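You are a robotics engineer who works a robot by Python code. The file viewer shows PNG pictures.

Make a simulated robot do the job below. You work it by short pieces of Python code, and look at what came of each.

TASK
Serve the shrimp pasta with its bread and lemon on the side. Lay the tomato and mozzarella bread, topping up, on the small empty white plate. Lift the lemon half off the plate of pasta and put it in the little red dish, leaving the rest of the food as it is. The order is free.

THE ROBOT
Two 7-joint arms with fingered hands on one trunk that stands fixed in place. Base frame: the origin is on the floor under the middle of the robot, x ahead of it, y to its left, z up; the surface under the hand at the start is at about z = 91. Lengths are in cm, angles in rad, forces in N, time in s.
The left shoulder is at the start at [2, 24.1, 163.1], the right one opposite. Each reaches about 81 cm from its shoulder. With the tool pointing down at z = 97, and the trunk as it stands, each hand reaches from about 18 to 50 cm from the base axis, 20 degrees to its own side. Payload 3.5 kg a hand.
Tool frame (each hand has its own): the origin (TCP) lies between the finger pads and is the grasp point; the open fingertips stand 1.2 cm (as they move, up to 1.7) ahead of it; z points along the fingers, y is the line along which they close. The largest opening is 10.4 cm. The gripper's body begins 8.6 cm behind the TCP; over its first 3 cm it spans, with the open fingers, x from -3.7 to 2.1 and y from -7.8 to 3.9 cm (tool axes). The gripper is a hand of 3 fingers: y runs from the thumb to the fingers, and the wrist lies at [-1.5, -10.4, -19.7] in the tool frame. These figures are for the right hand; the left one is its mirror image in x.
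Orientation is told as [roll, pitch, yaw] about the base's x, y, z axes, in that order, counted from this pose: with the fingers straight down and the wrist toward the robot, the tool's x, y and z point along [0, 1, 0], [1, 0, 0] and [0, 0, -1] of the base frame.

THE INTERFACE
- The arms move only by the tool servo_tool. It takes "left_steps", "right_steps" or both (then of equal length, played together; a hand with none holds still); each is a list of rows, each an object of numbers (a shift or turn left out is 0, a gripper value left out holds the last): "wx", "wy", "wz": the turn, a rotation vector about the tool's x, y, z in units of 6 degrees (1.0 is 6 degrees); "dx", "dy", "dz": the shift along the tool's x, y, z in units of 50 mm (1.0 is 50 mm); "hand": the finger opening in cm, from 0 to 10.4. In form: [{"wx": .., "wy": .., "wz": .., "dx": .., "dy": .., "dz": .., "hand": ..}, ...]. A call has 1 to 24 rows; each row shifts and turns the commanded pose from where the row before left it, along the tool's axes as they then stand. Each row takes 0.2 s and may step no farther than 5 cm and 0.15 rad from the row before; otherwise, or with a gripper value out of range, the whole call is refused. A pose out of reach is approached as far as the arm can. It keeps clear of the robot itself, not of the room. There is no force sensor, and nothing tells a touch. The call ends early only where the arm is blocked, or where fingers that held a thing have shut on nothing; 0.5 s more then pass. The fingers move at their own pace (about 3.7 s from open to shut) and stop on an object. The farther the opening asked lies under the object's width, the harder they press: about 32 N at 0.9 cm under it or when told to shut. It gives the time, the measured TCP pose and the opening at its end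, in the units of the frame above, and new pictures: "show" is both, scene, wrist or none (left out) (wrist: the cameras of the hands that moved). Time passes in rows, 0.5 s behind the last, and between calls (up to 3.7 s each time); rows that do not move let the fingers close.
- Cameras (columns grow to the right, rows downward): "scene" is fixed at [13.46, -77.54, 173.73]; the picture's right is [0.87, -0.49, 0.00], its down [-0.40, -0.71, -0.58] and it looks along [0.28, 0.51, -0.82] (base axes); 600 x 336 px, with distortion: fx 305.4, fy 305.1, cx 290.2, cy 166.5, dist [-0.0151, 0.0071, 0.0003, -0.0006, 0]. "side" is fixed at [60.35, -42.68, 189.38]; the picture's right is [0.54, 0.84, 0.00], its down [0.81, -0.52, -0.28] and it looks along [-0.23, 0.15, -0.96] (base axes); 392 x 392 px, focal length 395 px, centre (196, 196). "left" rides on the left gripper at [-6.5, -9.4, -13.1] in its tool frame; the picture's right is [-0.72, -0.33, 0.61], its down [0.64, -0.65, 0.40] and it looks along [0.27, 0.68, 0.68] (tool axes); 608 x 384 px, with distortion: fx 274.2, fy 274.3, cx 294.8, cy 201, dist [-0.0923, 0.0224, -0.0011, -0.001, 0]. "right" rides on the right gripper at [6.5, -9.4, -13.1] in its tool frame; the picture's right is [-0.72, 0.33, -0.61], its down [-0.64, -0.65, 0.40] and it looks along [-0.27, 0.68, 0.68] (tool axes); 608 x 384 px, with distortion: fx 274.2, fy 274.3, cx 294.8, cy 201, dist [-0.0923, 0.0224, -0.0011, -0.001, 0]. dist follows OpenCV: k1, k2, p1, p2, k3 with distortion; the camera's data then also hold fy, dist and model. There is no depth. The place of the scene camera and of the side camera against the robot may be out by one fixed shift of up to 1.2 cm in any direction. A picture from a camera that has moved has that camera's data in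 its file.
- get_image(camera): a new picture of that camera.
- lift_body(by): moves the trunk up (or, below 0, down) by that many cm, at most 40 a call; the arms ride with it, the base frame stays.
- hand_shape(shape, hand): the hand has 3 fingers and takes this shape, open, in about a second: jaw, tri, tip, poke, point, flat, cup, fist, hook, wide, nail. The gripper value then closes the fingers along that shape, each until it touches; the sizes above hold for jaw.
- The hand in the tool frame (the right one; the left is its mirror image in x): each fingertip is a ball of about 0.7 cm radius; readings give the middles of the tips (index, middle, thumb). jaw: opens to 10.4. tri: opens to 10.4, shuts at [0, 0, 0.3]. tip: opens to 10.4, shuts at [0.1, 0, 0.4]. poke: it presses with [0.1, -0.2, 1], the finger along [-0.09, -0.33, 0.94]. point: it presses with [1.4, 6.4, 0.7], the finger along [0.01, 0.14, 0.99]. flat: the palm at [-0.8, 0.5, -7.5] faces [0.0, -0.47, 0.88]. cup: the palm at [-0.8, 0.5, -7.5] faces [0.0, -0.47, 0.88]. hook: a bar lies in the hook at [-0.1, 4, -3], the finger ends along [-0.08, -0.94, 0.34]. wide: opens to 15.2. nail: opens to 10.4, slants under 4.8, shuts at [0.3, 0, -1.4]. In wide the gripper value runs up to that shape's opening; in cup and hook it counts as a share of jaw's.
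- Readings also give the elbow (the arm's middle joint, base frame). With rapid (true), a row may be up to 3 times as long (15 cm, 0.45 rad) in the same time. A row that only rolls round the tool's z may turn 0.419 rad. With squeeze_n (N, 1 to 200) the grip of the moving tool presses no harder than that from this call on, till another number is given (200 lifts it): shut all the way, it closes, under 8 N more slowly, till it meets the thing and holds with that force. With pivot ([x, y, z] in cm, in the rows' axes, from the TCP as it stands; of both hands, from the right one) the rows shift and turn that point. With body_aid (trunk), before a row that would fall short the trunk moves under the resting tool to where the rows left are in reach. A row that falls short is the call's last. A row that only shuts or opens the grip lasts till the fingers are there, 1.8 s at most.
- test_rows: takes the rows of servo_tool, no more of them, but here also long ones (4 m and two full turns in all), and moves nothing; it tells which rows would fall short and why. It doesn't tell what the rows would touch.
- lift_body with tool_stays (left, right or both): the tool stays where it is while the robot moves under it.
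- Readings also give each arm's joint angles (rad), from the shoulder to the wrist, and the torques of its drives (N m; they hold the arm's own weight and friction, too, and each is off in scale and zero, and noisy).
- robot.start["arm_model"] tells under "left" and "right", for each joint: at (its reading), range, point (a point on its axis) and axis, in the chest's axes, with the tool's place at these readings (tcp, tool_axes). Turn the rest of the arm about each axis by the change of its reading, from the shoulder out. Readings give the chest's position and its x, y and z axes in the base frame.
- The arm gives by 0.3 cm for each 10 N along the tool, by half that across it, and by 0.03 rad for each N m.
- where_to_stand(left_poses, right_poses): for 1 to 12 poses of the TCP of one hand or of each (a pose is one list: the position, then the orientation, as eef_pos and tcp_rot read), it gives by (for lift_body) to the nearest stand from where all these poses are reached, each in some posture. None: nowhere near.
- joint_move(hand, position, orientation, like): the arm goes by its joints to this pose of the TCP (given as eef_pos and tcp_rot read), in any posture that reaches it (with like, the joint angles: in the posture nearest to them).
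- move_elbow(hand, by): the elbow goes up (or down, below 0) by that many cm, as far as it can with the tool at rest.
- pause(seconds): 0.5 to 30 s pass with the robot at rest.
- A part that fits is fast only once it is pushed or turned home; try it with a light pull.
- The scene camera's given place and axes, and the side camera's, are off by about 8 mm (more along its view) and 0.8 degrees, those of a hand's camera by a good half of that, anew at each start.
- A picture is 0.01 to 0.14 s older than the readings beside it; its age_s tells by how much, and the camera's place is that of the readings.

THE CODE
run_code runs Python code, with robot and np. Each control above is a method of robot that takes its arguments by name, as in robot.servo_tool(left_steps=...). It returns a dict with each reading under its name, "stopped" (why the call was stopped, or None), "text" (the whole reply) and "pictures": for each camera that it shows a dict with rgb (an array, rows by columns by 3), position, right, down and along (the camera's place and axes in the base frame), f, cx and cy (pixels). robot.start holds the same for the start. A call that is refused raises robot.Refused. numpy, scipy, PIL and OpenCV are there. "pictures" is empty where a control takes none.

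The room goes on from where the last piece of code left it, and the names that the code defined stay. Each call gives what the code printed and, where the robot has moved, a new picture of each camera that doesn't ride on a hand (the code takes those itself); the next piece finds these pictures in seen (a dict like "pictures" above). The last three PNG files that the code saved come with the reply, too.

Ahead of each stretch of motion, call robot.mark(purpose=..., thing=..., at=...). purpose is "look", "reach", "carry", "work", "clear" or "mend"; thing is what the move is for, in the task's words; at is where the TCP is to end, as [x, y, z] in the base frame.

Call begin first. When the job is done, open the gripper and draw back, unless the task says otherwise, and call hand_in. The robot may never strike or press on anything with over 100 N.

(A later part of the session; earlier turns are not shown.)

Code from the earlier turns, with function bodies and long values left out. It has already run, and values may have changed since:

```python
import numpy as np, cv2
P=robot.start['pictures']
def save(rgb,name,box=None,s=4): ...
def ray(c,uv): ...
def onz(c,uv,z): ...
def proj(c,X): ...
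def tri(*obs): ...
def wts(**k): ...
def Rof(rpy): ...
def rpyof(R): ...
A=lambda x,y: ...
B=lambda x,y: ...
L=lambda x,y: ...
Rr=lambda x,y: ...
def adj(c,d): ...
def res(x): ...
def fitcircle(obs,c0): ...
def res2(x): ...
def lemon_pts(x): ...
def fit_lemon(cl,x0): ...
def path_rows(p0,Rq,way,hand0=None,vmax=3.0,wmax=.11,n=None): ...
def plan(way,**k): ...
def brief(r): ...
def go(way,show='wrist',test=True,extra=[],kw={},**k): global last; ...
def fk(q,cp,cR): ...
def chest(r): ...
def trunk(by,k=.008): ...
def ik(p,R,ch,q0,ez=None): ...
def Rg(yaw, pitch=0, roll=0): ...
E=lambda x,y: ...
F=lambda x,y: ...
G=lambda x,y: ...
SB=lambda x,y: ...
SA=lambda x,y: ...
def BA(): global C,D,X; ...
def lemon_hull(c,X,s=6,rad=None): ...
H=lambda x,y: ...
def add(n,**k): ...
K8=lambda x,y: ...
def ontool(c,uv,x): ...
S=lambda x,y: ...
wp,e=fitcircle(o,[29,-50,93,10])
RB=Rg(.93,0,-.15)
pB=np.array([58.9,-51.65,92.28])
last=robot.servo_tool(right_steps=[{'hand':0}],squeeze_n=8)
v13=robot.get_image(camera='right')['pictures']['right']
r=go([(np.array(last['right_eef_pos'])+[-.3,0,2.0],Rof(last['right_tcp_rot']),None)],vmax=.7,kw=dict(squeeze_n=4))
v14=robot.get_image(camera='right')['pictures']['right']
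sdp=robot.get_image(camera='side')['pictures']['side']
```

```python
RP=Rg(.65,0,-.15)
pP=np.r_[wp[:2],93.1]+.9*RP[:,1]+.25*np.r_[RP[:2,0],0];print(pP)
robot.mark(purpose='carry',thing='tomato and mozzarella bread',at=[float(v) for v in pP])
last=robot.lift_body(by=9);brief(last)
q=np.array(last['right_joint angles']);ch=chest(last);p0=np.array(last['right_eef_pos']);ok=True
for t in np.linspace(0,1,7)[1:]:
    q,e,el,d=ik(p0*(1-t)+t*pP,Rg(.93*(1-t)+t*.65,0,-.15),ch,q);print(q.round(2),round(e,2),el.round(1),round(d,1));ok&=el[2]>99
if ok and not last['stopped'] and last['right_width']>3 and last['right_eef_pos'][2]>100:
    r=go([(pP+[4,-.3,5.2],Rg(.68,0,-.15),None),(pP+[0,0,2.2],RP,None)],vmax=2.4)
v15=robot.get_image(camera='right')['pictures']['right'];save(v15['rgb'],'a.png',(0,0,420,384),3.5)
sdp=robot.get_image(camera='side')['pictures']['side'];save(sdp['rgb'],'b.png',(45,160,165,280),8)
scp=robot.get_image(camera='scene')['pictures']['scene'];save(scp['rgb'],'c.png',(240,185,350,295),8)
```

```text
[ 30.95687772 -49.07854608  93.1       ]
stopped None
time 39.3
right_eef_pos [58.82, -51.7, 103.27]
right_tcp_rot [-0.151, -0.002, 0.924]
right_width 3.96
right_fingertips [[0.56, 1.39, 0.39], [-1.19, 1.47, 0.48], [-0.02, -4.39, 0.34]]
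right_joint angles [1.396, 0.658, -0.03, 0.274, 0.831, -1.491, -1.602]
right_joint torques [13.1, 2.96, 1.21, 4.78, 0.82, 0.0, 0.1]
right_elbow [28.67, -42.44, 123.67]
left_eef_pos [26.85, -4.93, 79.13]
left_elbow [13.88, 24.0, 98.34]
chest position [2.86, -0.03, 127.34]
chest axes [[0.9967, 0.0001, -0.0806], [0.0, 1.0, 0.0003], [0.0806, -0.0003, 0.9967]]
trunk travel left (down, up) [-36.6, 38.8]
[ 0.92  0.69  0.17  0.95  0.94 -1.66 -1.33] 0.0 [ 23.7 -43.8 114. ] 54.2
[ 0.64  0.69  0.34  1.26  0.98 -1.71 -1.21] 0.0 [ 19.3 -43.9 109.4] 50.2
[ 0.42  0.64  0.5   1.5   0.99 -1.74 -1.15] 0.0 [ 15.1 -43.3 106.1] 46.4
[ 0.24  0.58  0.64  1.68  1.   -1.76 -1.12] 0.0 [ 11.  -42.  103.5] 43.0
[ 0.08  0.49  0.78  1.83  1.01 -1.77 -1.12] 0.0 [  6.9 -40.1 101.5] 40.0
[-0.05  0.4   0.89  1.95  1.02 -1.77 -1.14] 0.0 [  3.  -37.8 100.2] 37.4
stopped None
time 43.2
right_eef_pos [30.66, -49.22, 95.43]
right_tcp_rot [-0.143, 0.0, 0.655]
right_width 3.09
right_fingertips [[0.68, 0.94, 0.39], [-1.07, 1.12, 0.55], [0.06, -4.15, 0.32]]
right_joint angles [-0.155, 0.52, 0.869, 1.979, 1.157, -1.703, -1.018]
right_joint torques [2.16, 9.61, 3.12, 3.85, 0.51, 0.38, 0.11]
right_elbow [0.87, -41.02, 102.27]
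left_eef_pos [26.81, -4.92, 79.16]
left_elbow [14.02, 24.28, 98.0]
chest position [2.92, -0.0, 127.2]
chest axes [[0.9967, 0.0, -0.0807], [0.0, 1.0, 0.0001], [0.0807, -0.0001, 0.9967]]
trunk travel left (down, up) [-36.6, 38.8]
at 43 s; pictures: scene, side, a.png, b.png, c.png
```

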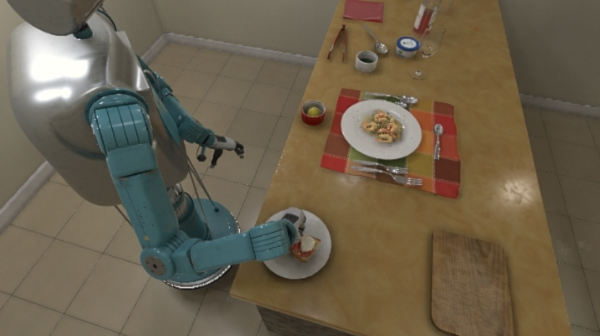

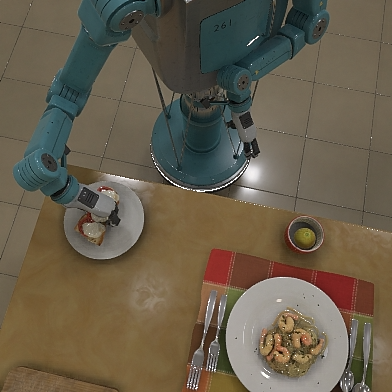

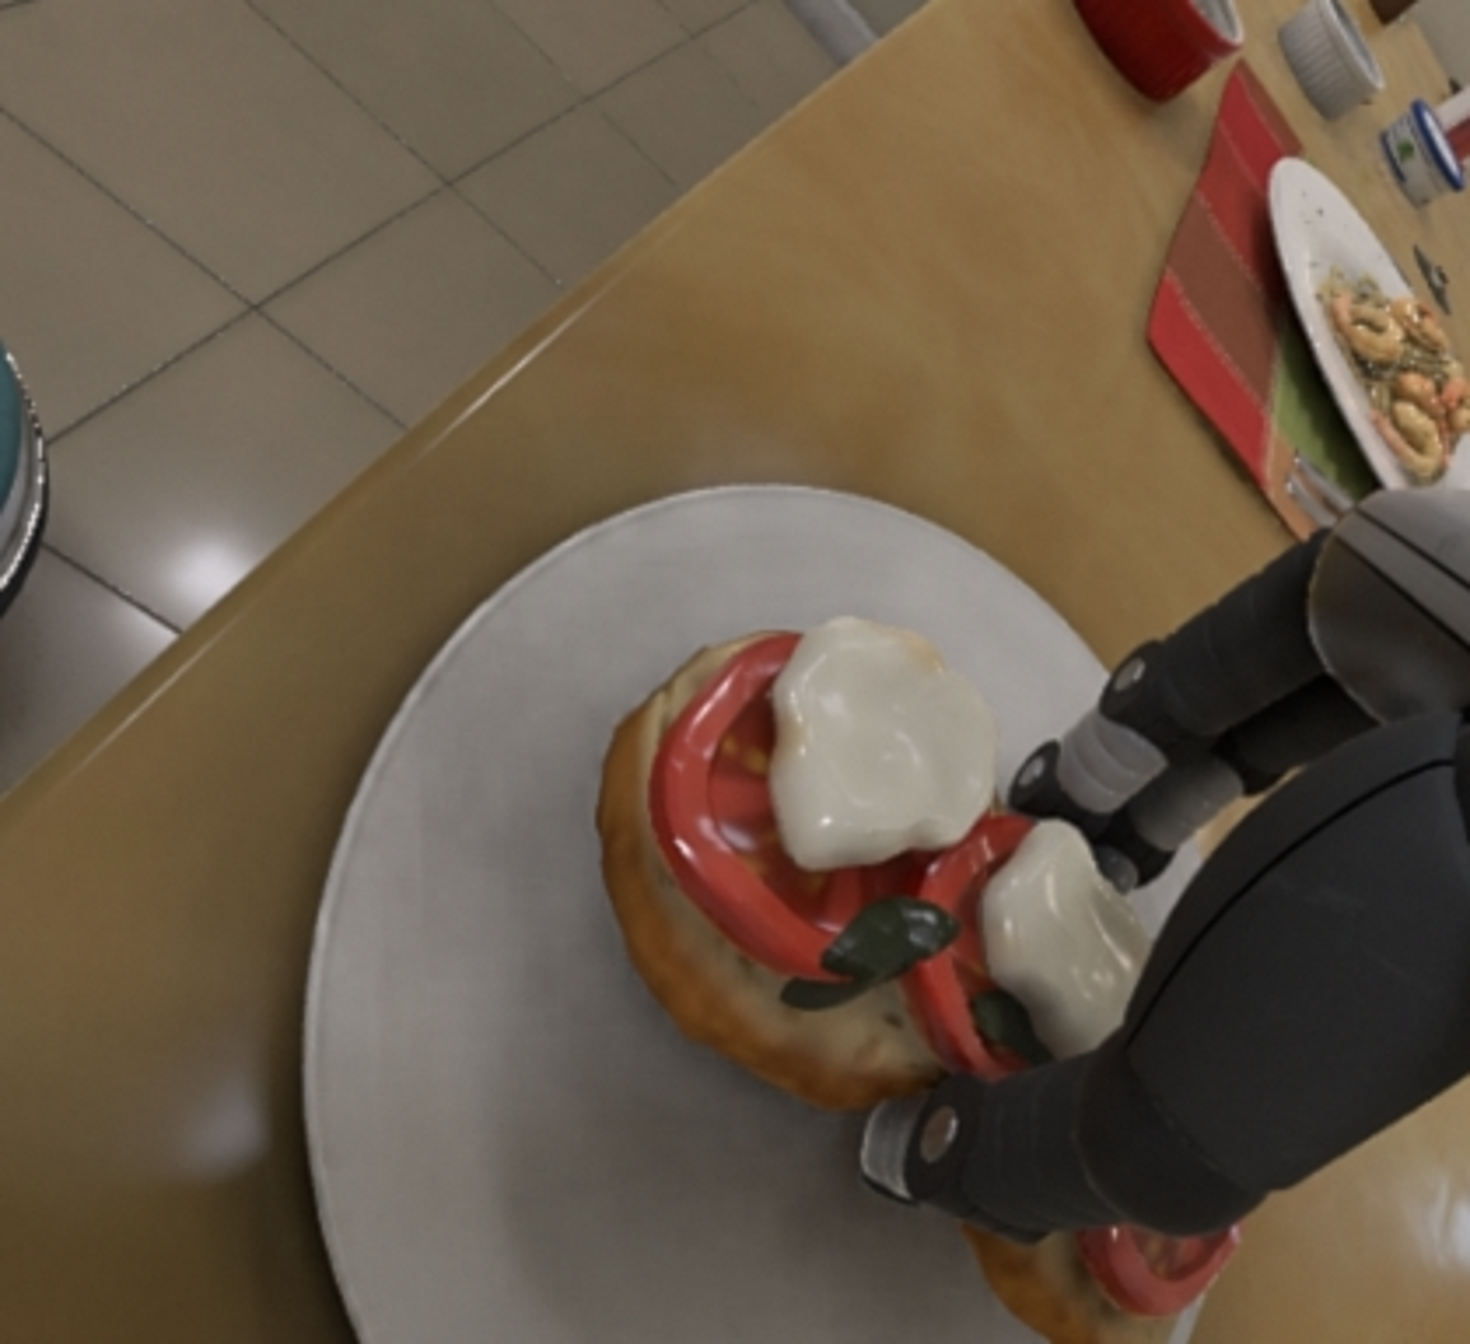

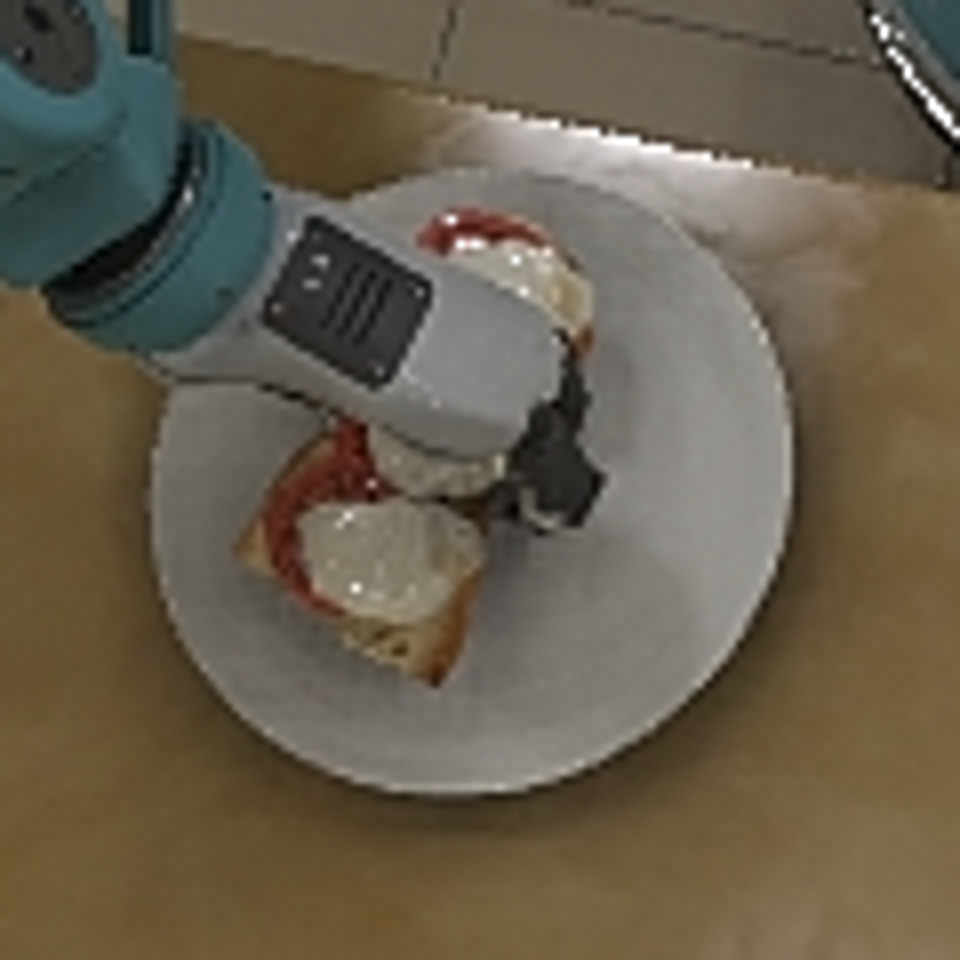

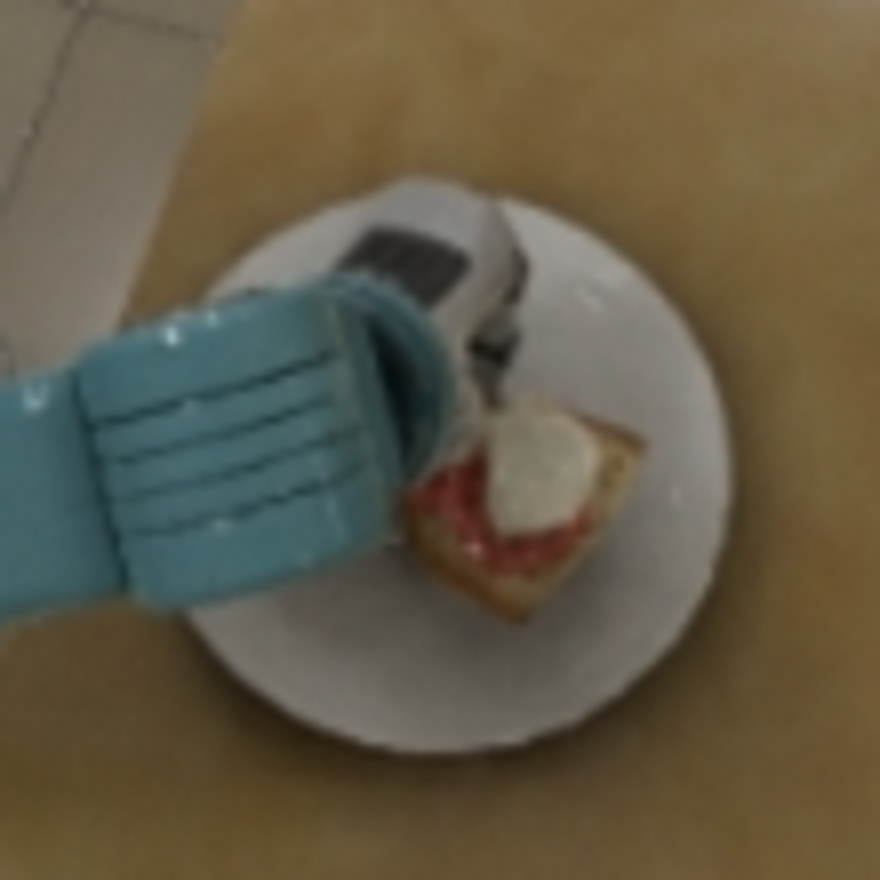

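```python
pP=np.array([30.65,-49.4,93.2])
robot.mark(purpose='carry',thing='tomato and mozzarella bread',at=[float(v) for v in pP])
rows=plan([(pP,RP,None)],n=4)
last=robot.servo_tool(right_steps=rows+[{'hand':9.0}]);brief(last)
v16=robot.get_image(camera='right')['pictures']['right'];save(v16['rgb'],'a.png',(60,100,420,384),4)
sdp=robot.get_image(camera='side')['pictures']['side'];save(sdp['rgb'],'b.png',(45,160,165,280),8)
```

```text
stopped None
time 45.0
right_eef_pos [30.77, -49.33, 93.08]
right_tcp_rot [-0.153, 0.003, 0.646]
right_width 9.04
right_fingertips [[0.56, 5.29, 0.39], [-1.15, 5.18, 0.34], [-0.06, -5.38, 0.2]]
right_joint angles [-0.176, 0.483, 0.85, 1.953, 1.121, -1.646, -1.07]
right_joint torques [1.91, 8.73, 3.37, 3.67, 0.51, 0.37, 0.06]
right_elbow [0.04, -39.85, 101.83]
left_eef_pos [26.8, -4.91, 79.16]
left_elbow [14.02, 24.28, 98.0]
chest position [2.91, 0.01, 127.2]
chest axes [[0.9967, 0.0, -0.0806], [0.0, 1.0, 0.0], [0.0806, 0.0, 0.9967]]
trunk travel left (down, up) [-36.6, 38.8]
at 45 s; pictures: scene, side, a.png, b.png
```

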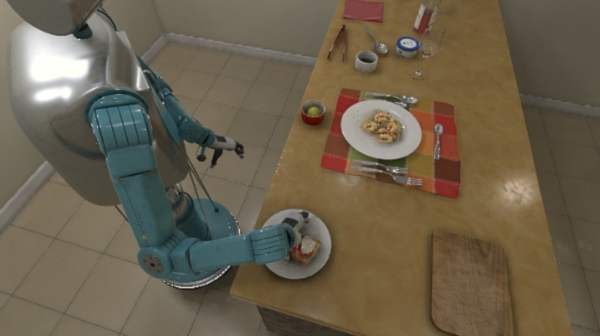

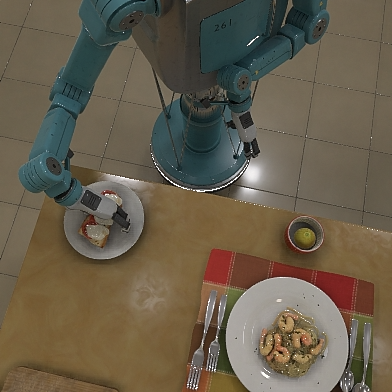

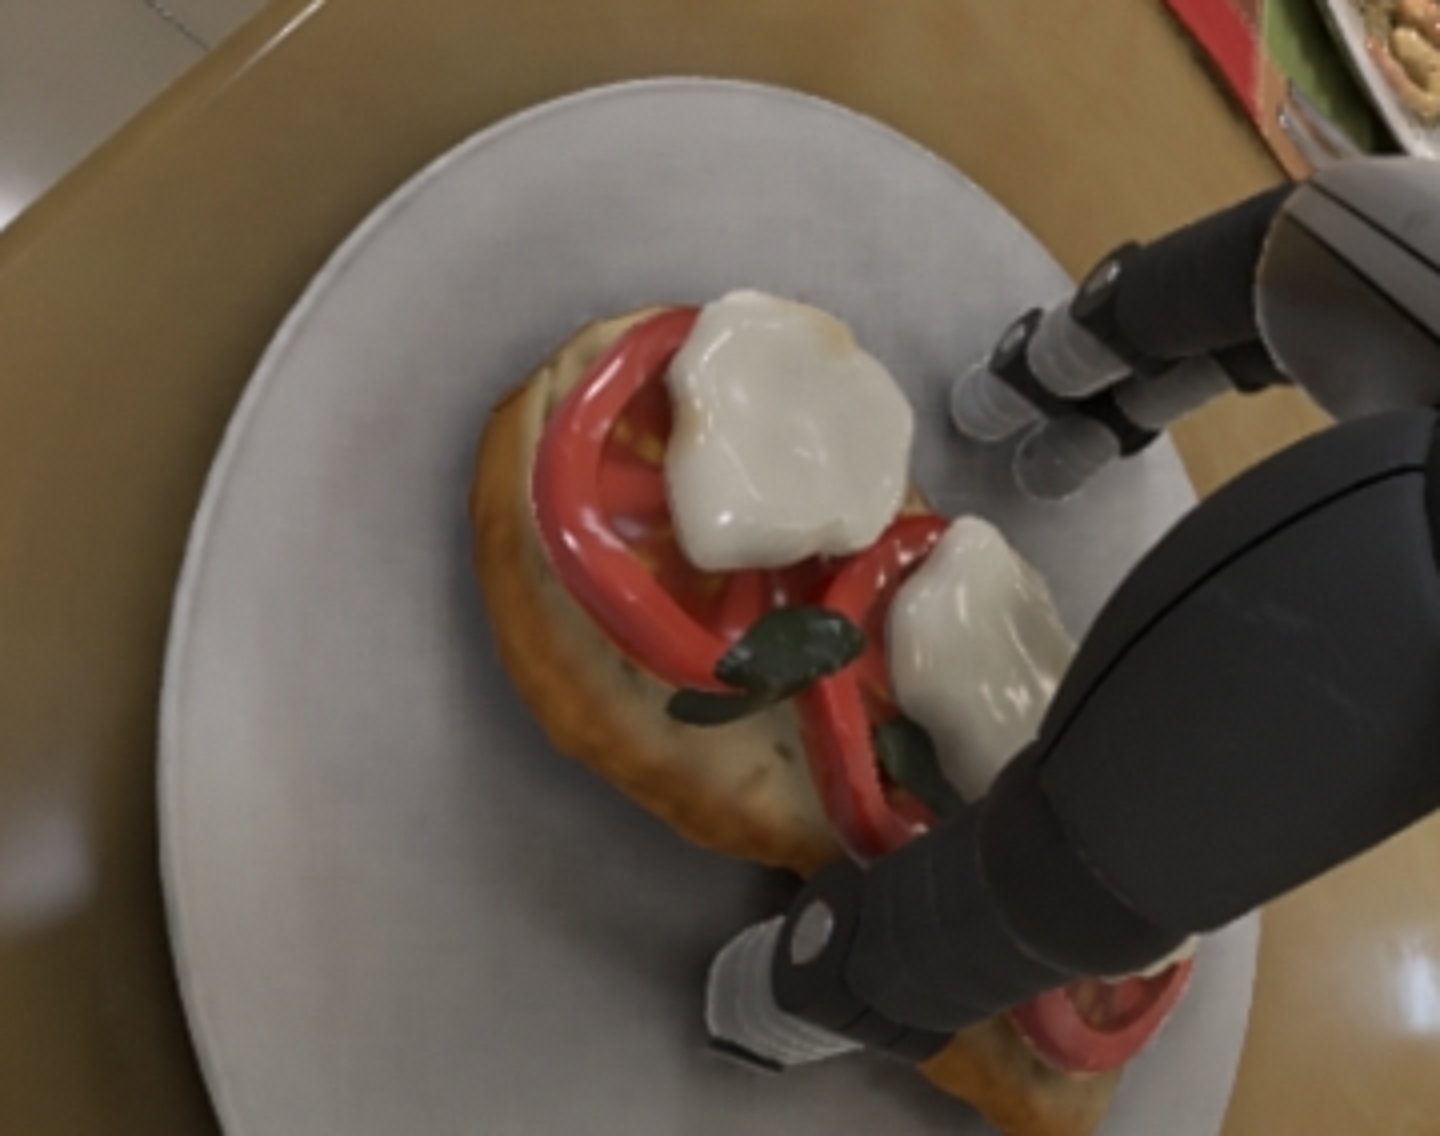

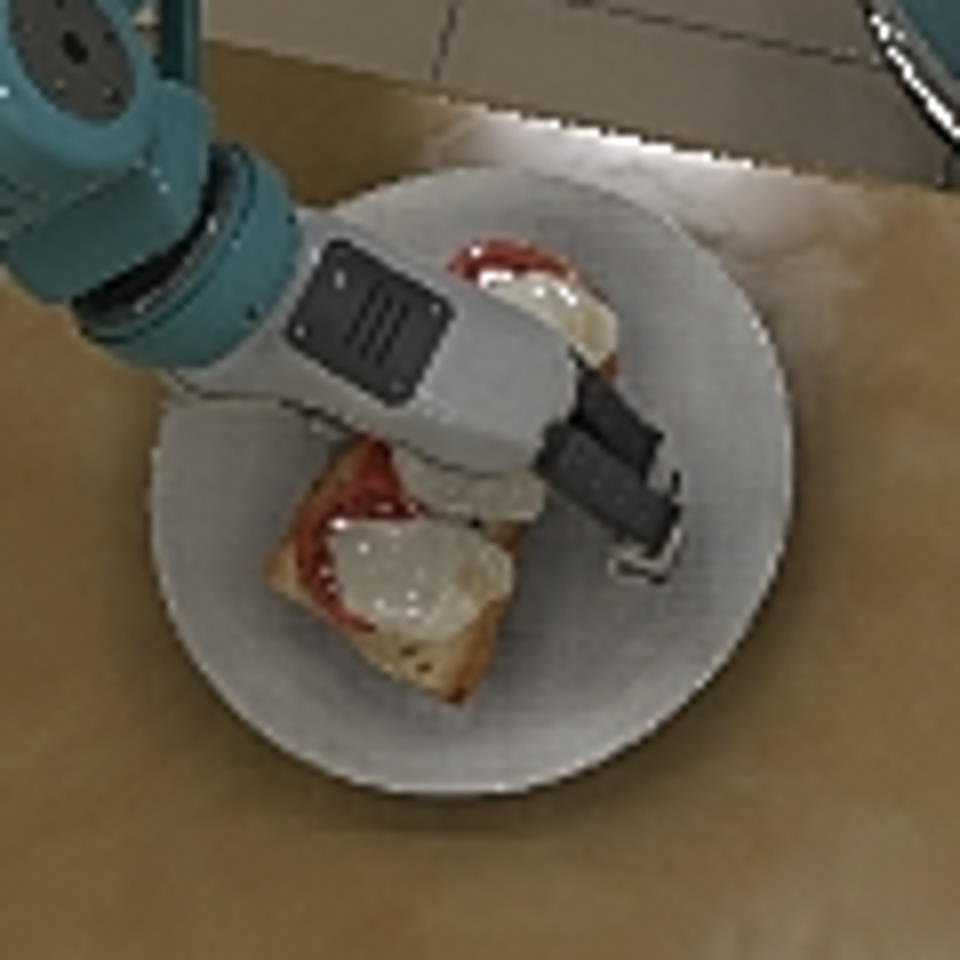

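```python
p0=np.array(last['right_eef_pos']);ty=RP[:,1]
robot.mark(purpose='clear',thing='tomato and mozzarella bread',at=[float(v) for v in p0-ty+[0,0,25]])
r=go([(p0-.8*ty+[0,0,.8],RP,10.2),(p0-1.0*ty+[0,0,5],RP,10.4)],vmax=1.2)
if r and not r['stopped']:
    last=robot.lift_body(by=20);brief(last)
v17=robot.get_image(camera='right')['pictures']['right'];save(v17['rgb'],'a.png',None,2.5)
sdp=robot.get_image(camera='side')['pictures']['side']
save(np.vstack([P['side']['rgb'][160:],sdp['rgb'][160:]]),'b.png',None,3)
scp=robot.get_image(camera='scene')['pictures']['scene']
save(np.hstack([P['scene']['rgb'][:,230:530],scp['rgb'][:,230:530]]),'c.png',None,3)
```

```text
stopped None
time 46.9
right_eef_pos [29.96, -49.8, 98.03]
right_tcp_rot [-0.15, -0.002, 0.647]
right_width 10.22
right_fingertips [[0.64, 5.91, 0.23], [-1.05, 5.92, 0.42], [0.01, -5.94, 0.16]]
right_joint angles [-0.232, 0.607, 0.916, 2.012, 1.26, -1.679, -0.946]
right_joint torques [1.94, 9.06, 4.05, 3.14, 0.57, 0.33, 0.05]
right_elbow [-0.75, -43.25, 104.1]
left_eef_pos [26.81, -4.92, 79.16]
left_elbow [13.74, 24.14, 98.06]
chest position [2.93, 0.01, 127.16]
chest axes [[0.9967, 0.0, -0.081], [0.0, 1.0, 0.0], [0.081, 0.0, 0.9967]]
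trunk travel left (down, up) [-36.6, 38.8]
stopped None
time 50.0
right_eef_pos [29.93, -49.83, 118.11]
right_tcp_rot [-0.15, -0.002, 0.647]
right_width 10.21
right_fingertips [[0.64, 5.91, 0.23], [-1.05, 5.92, 0.42], [0.05, -5.99, 0.17]]
right_joint angles [-0.374, 0.742, 0.81, 1.957, 1.319, -1.503, -0.881]
right_joint torques [2.13, 10.35, 4.93, 3.14, 0.51, 0.37, 0.11]
right_elbow [-3.87, -45.97, 127.03]
left_eef_pos [26.78, -4.86, 99.01]
left_elbow [12.81, 24.31, 118.81]
chest position [0.33, -0.14, 147.08]
chest axes [[1.0, 0.0, -0.0095], [0.0, 1.0, 0.0], [0.0095, 0.0, 1.0]]
trunk travel left (down, up) [-56.6, 18.8]
at 50 s; pictures: scene, side, a.png, b.png, c.png
```

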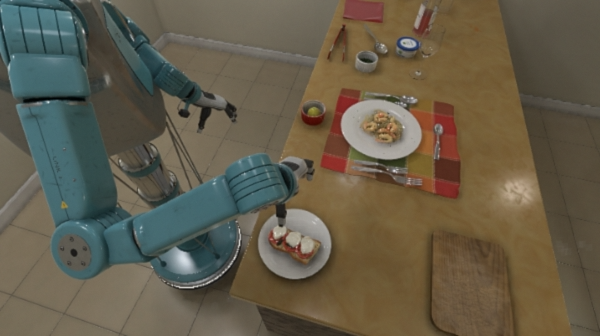

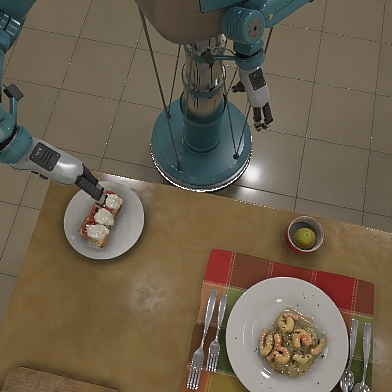

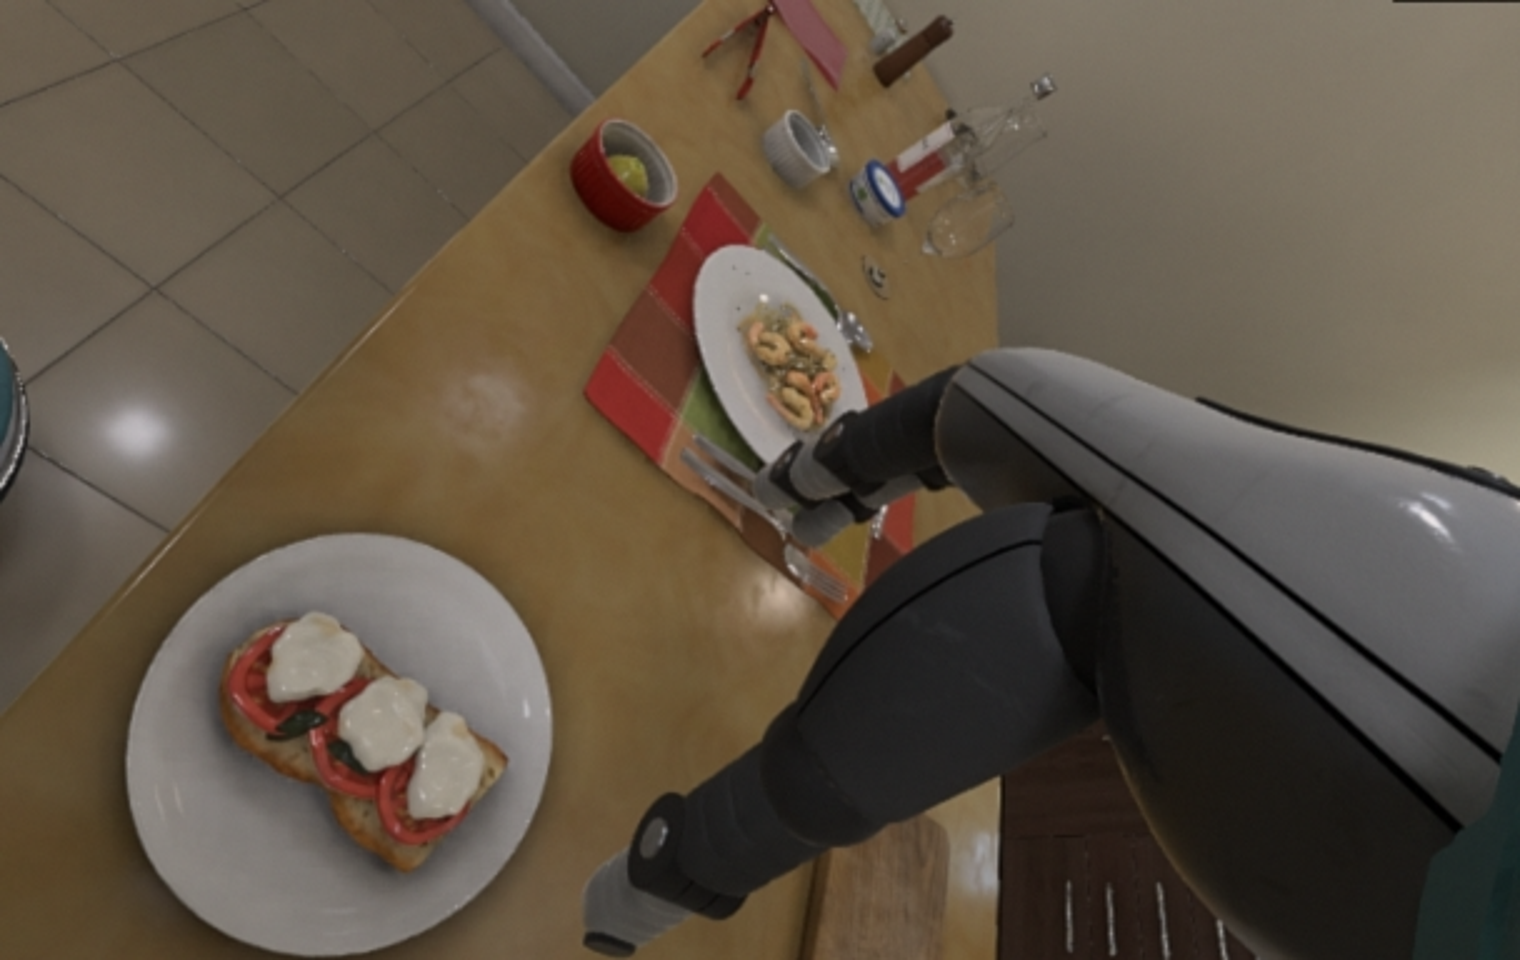

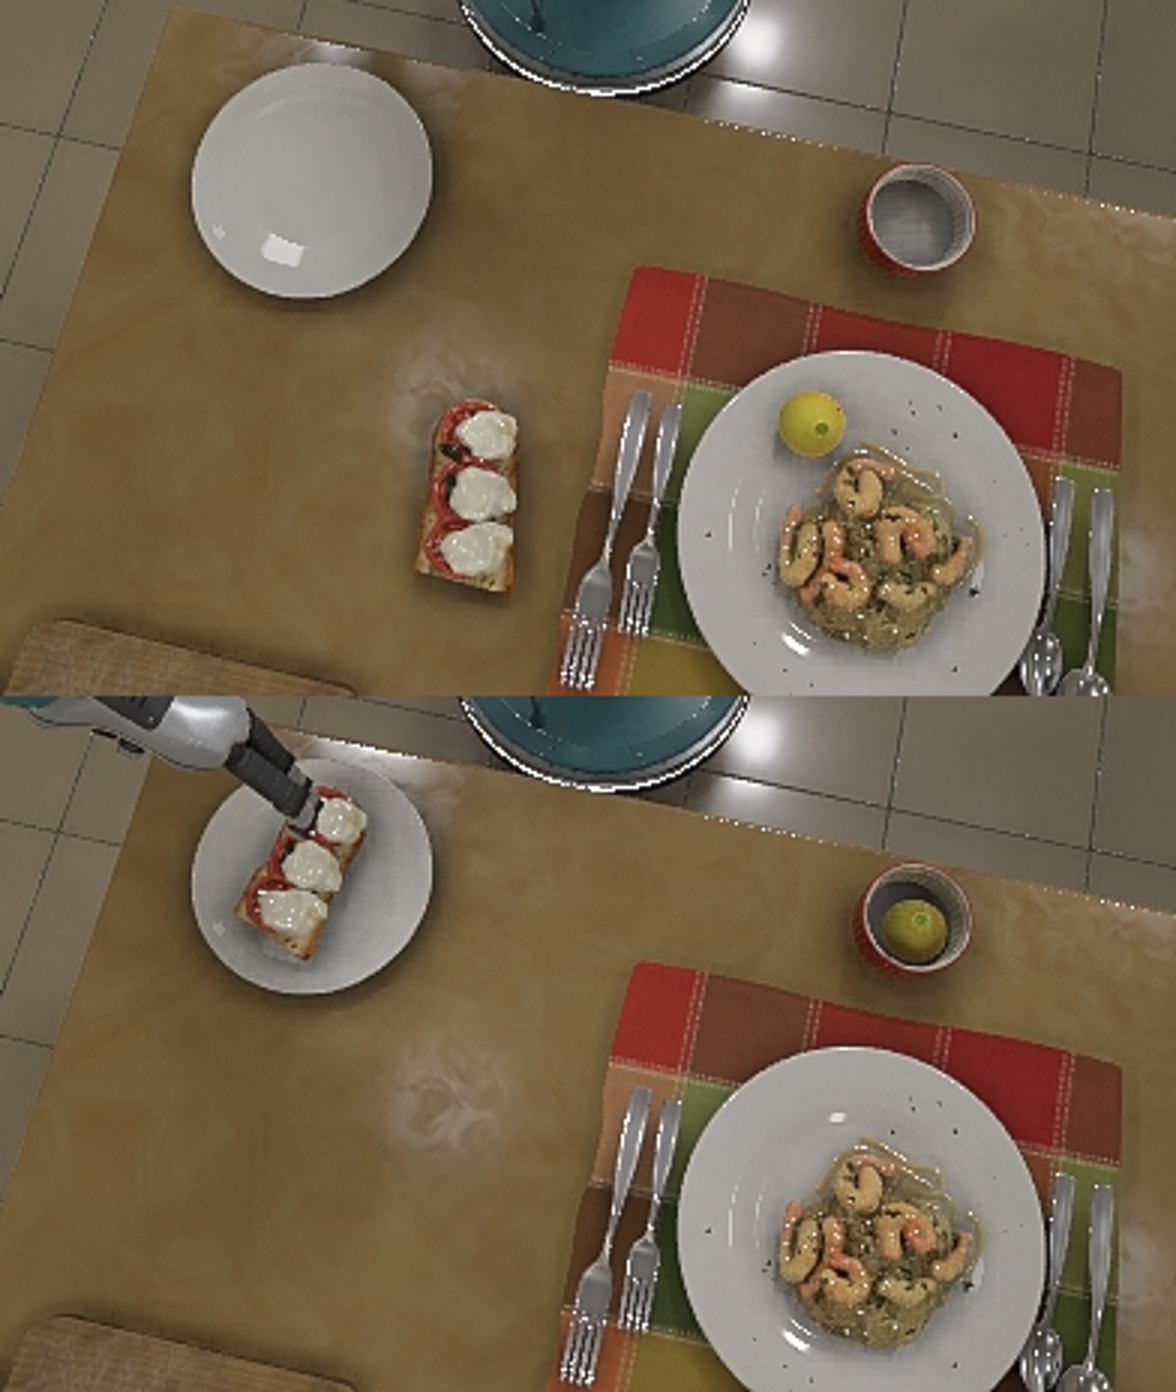

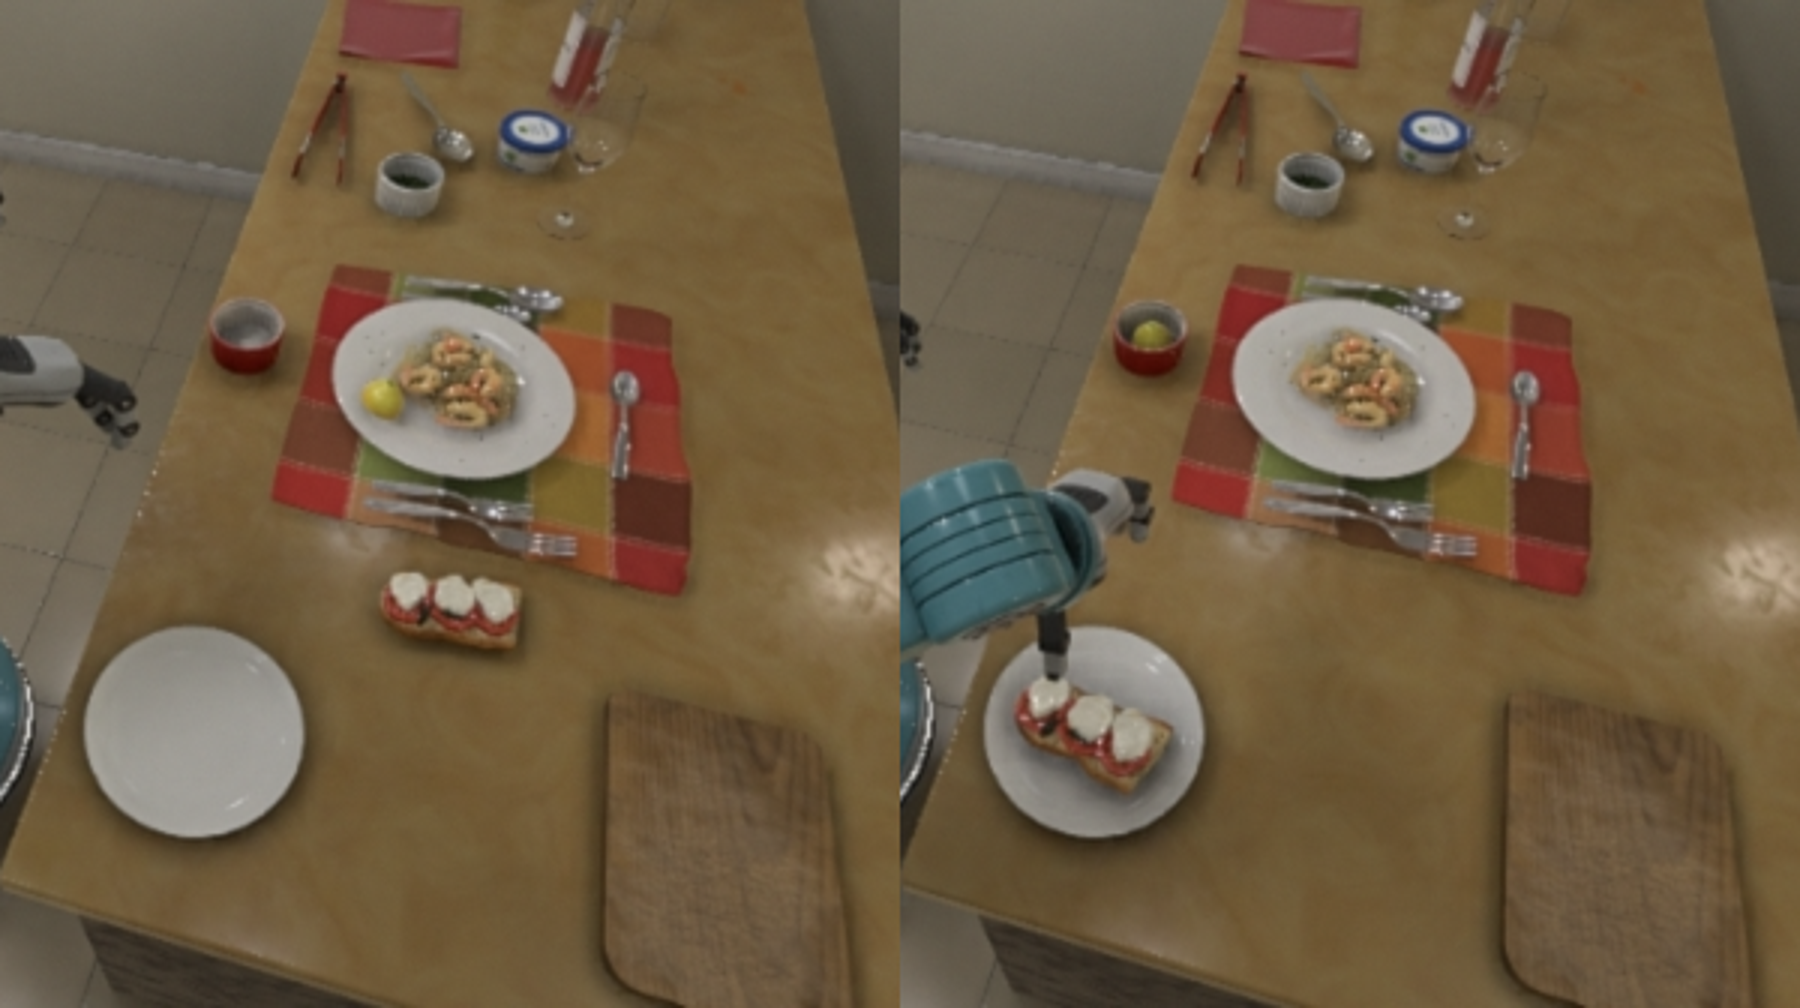

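Request:
hand_in()

```text
Handed in.
```

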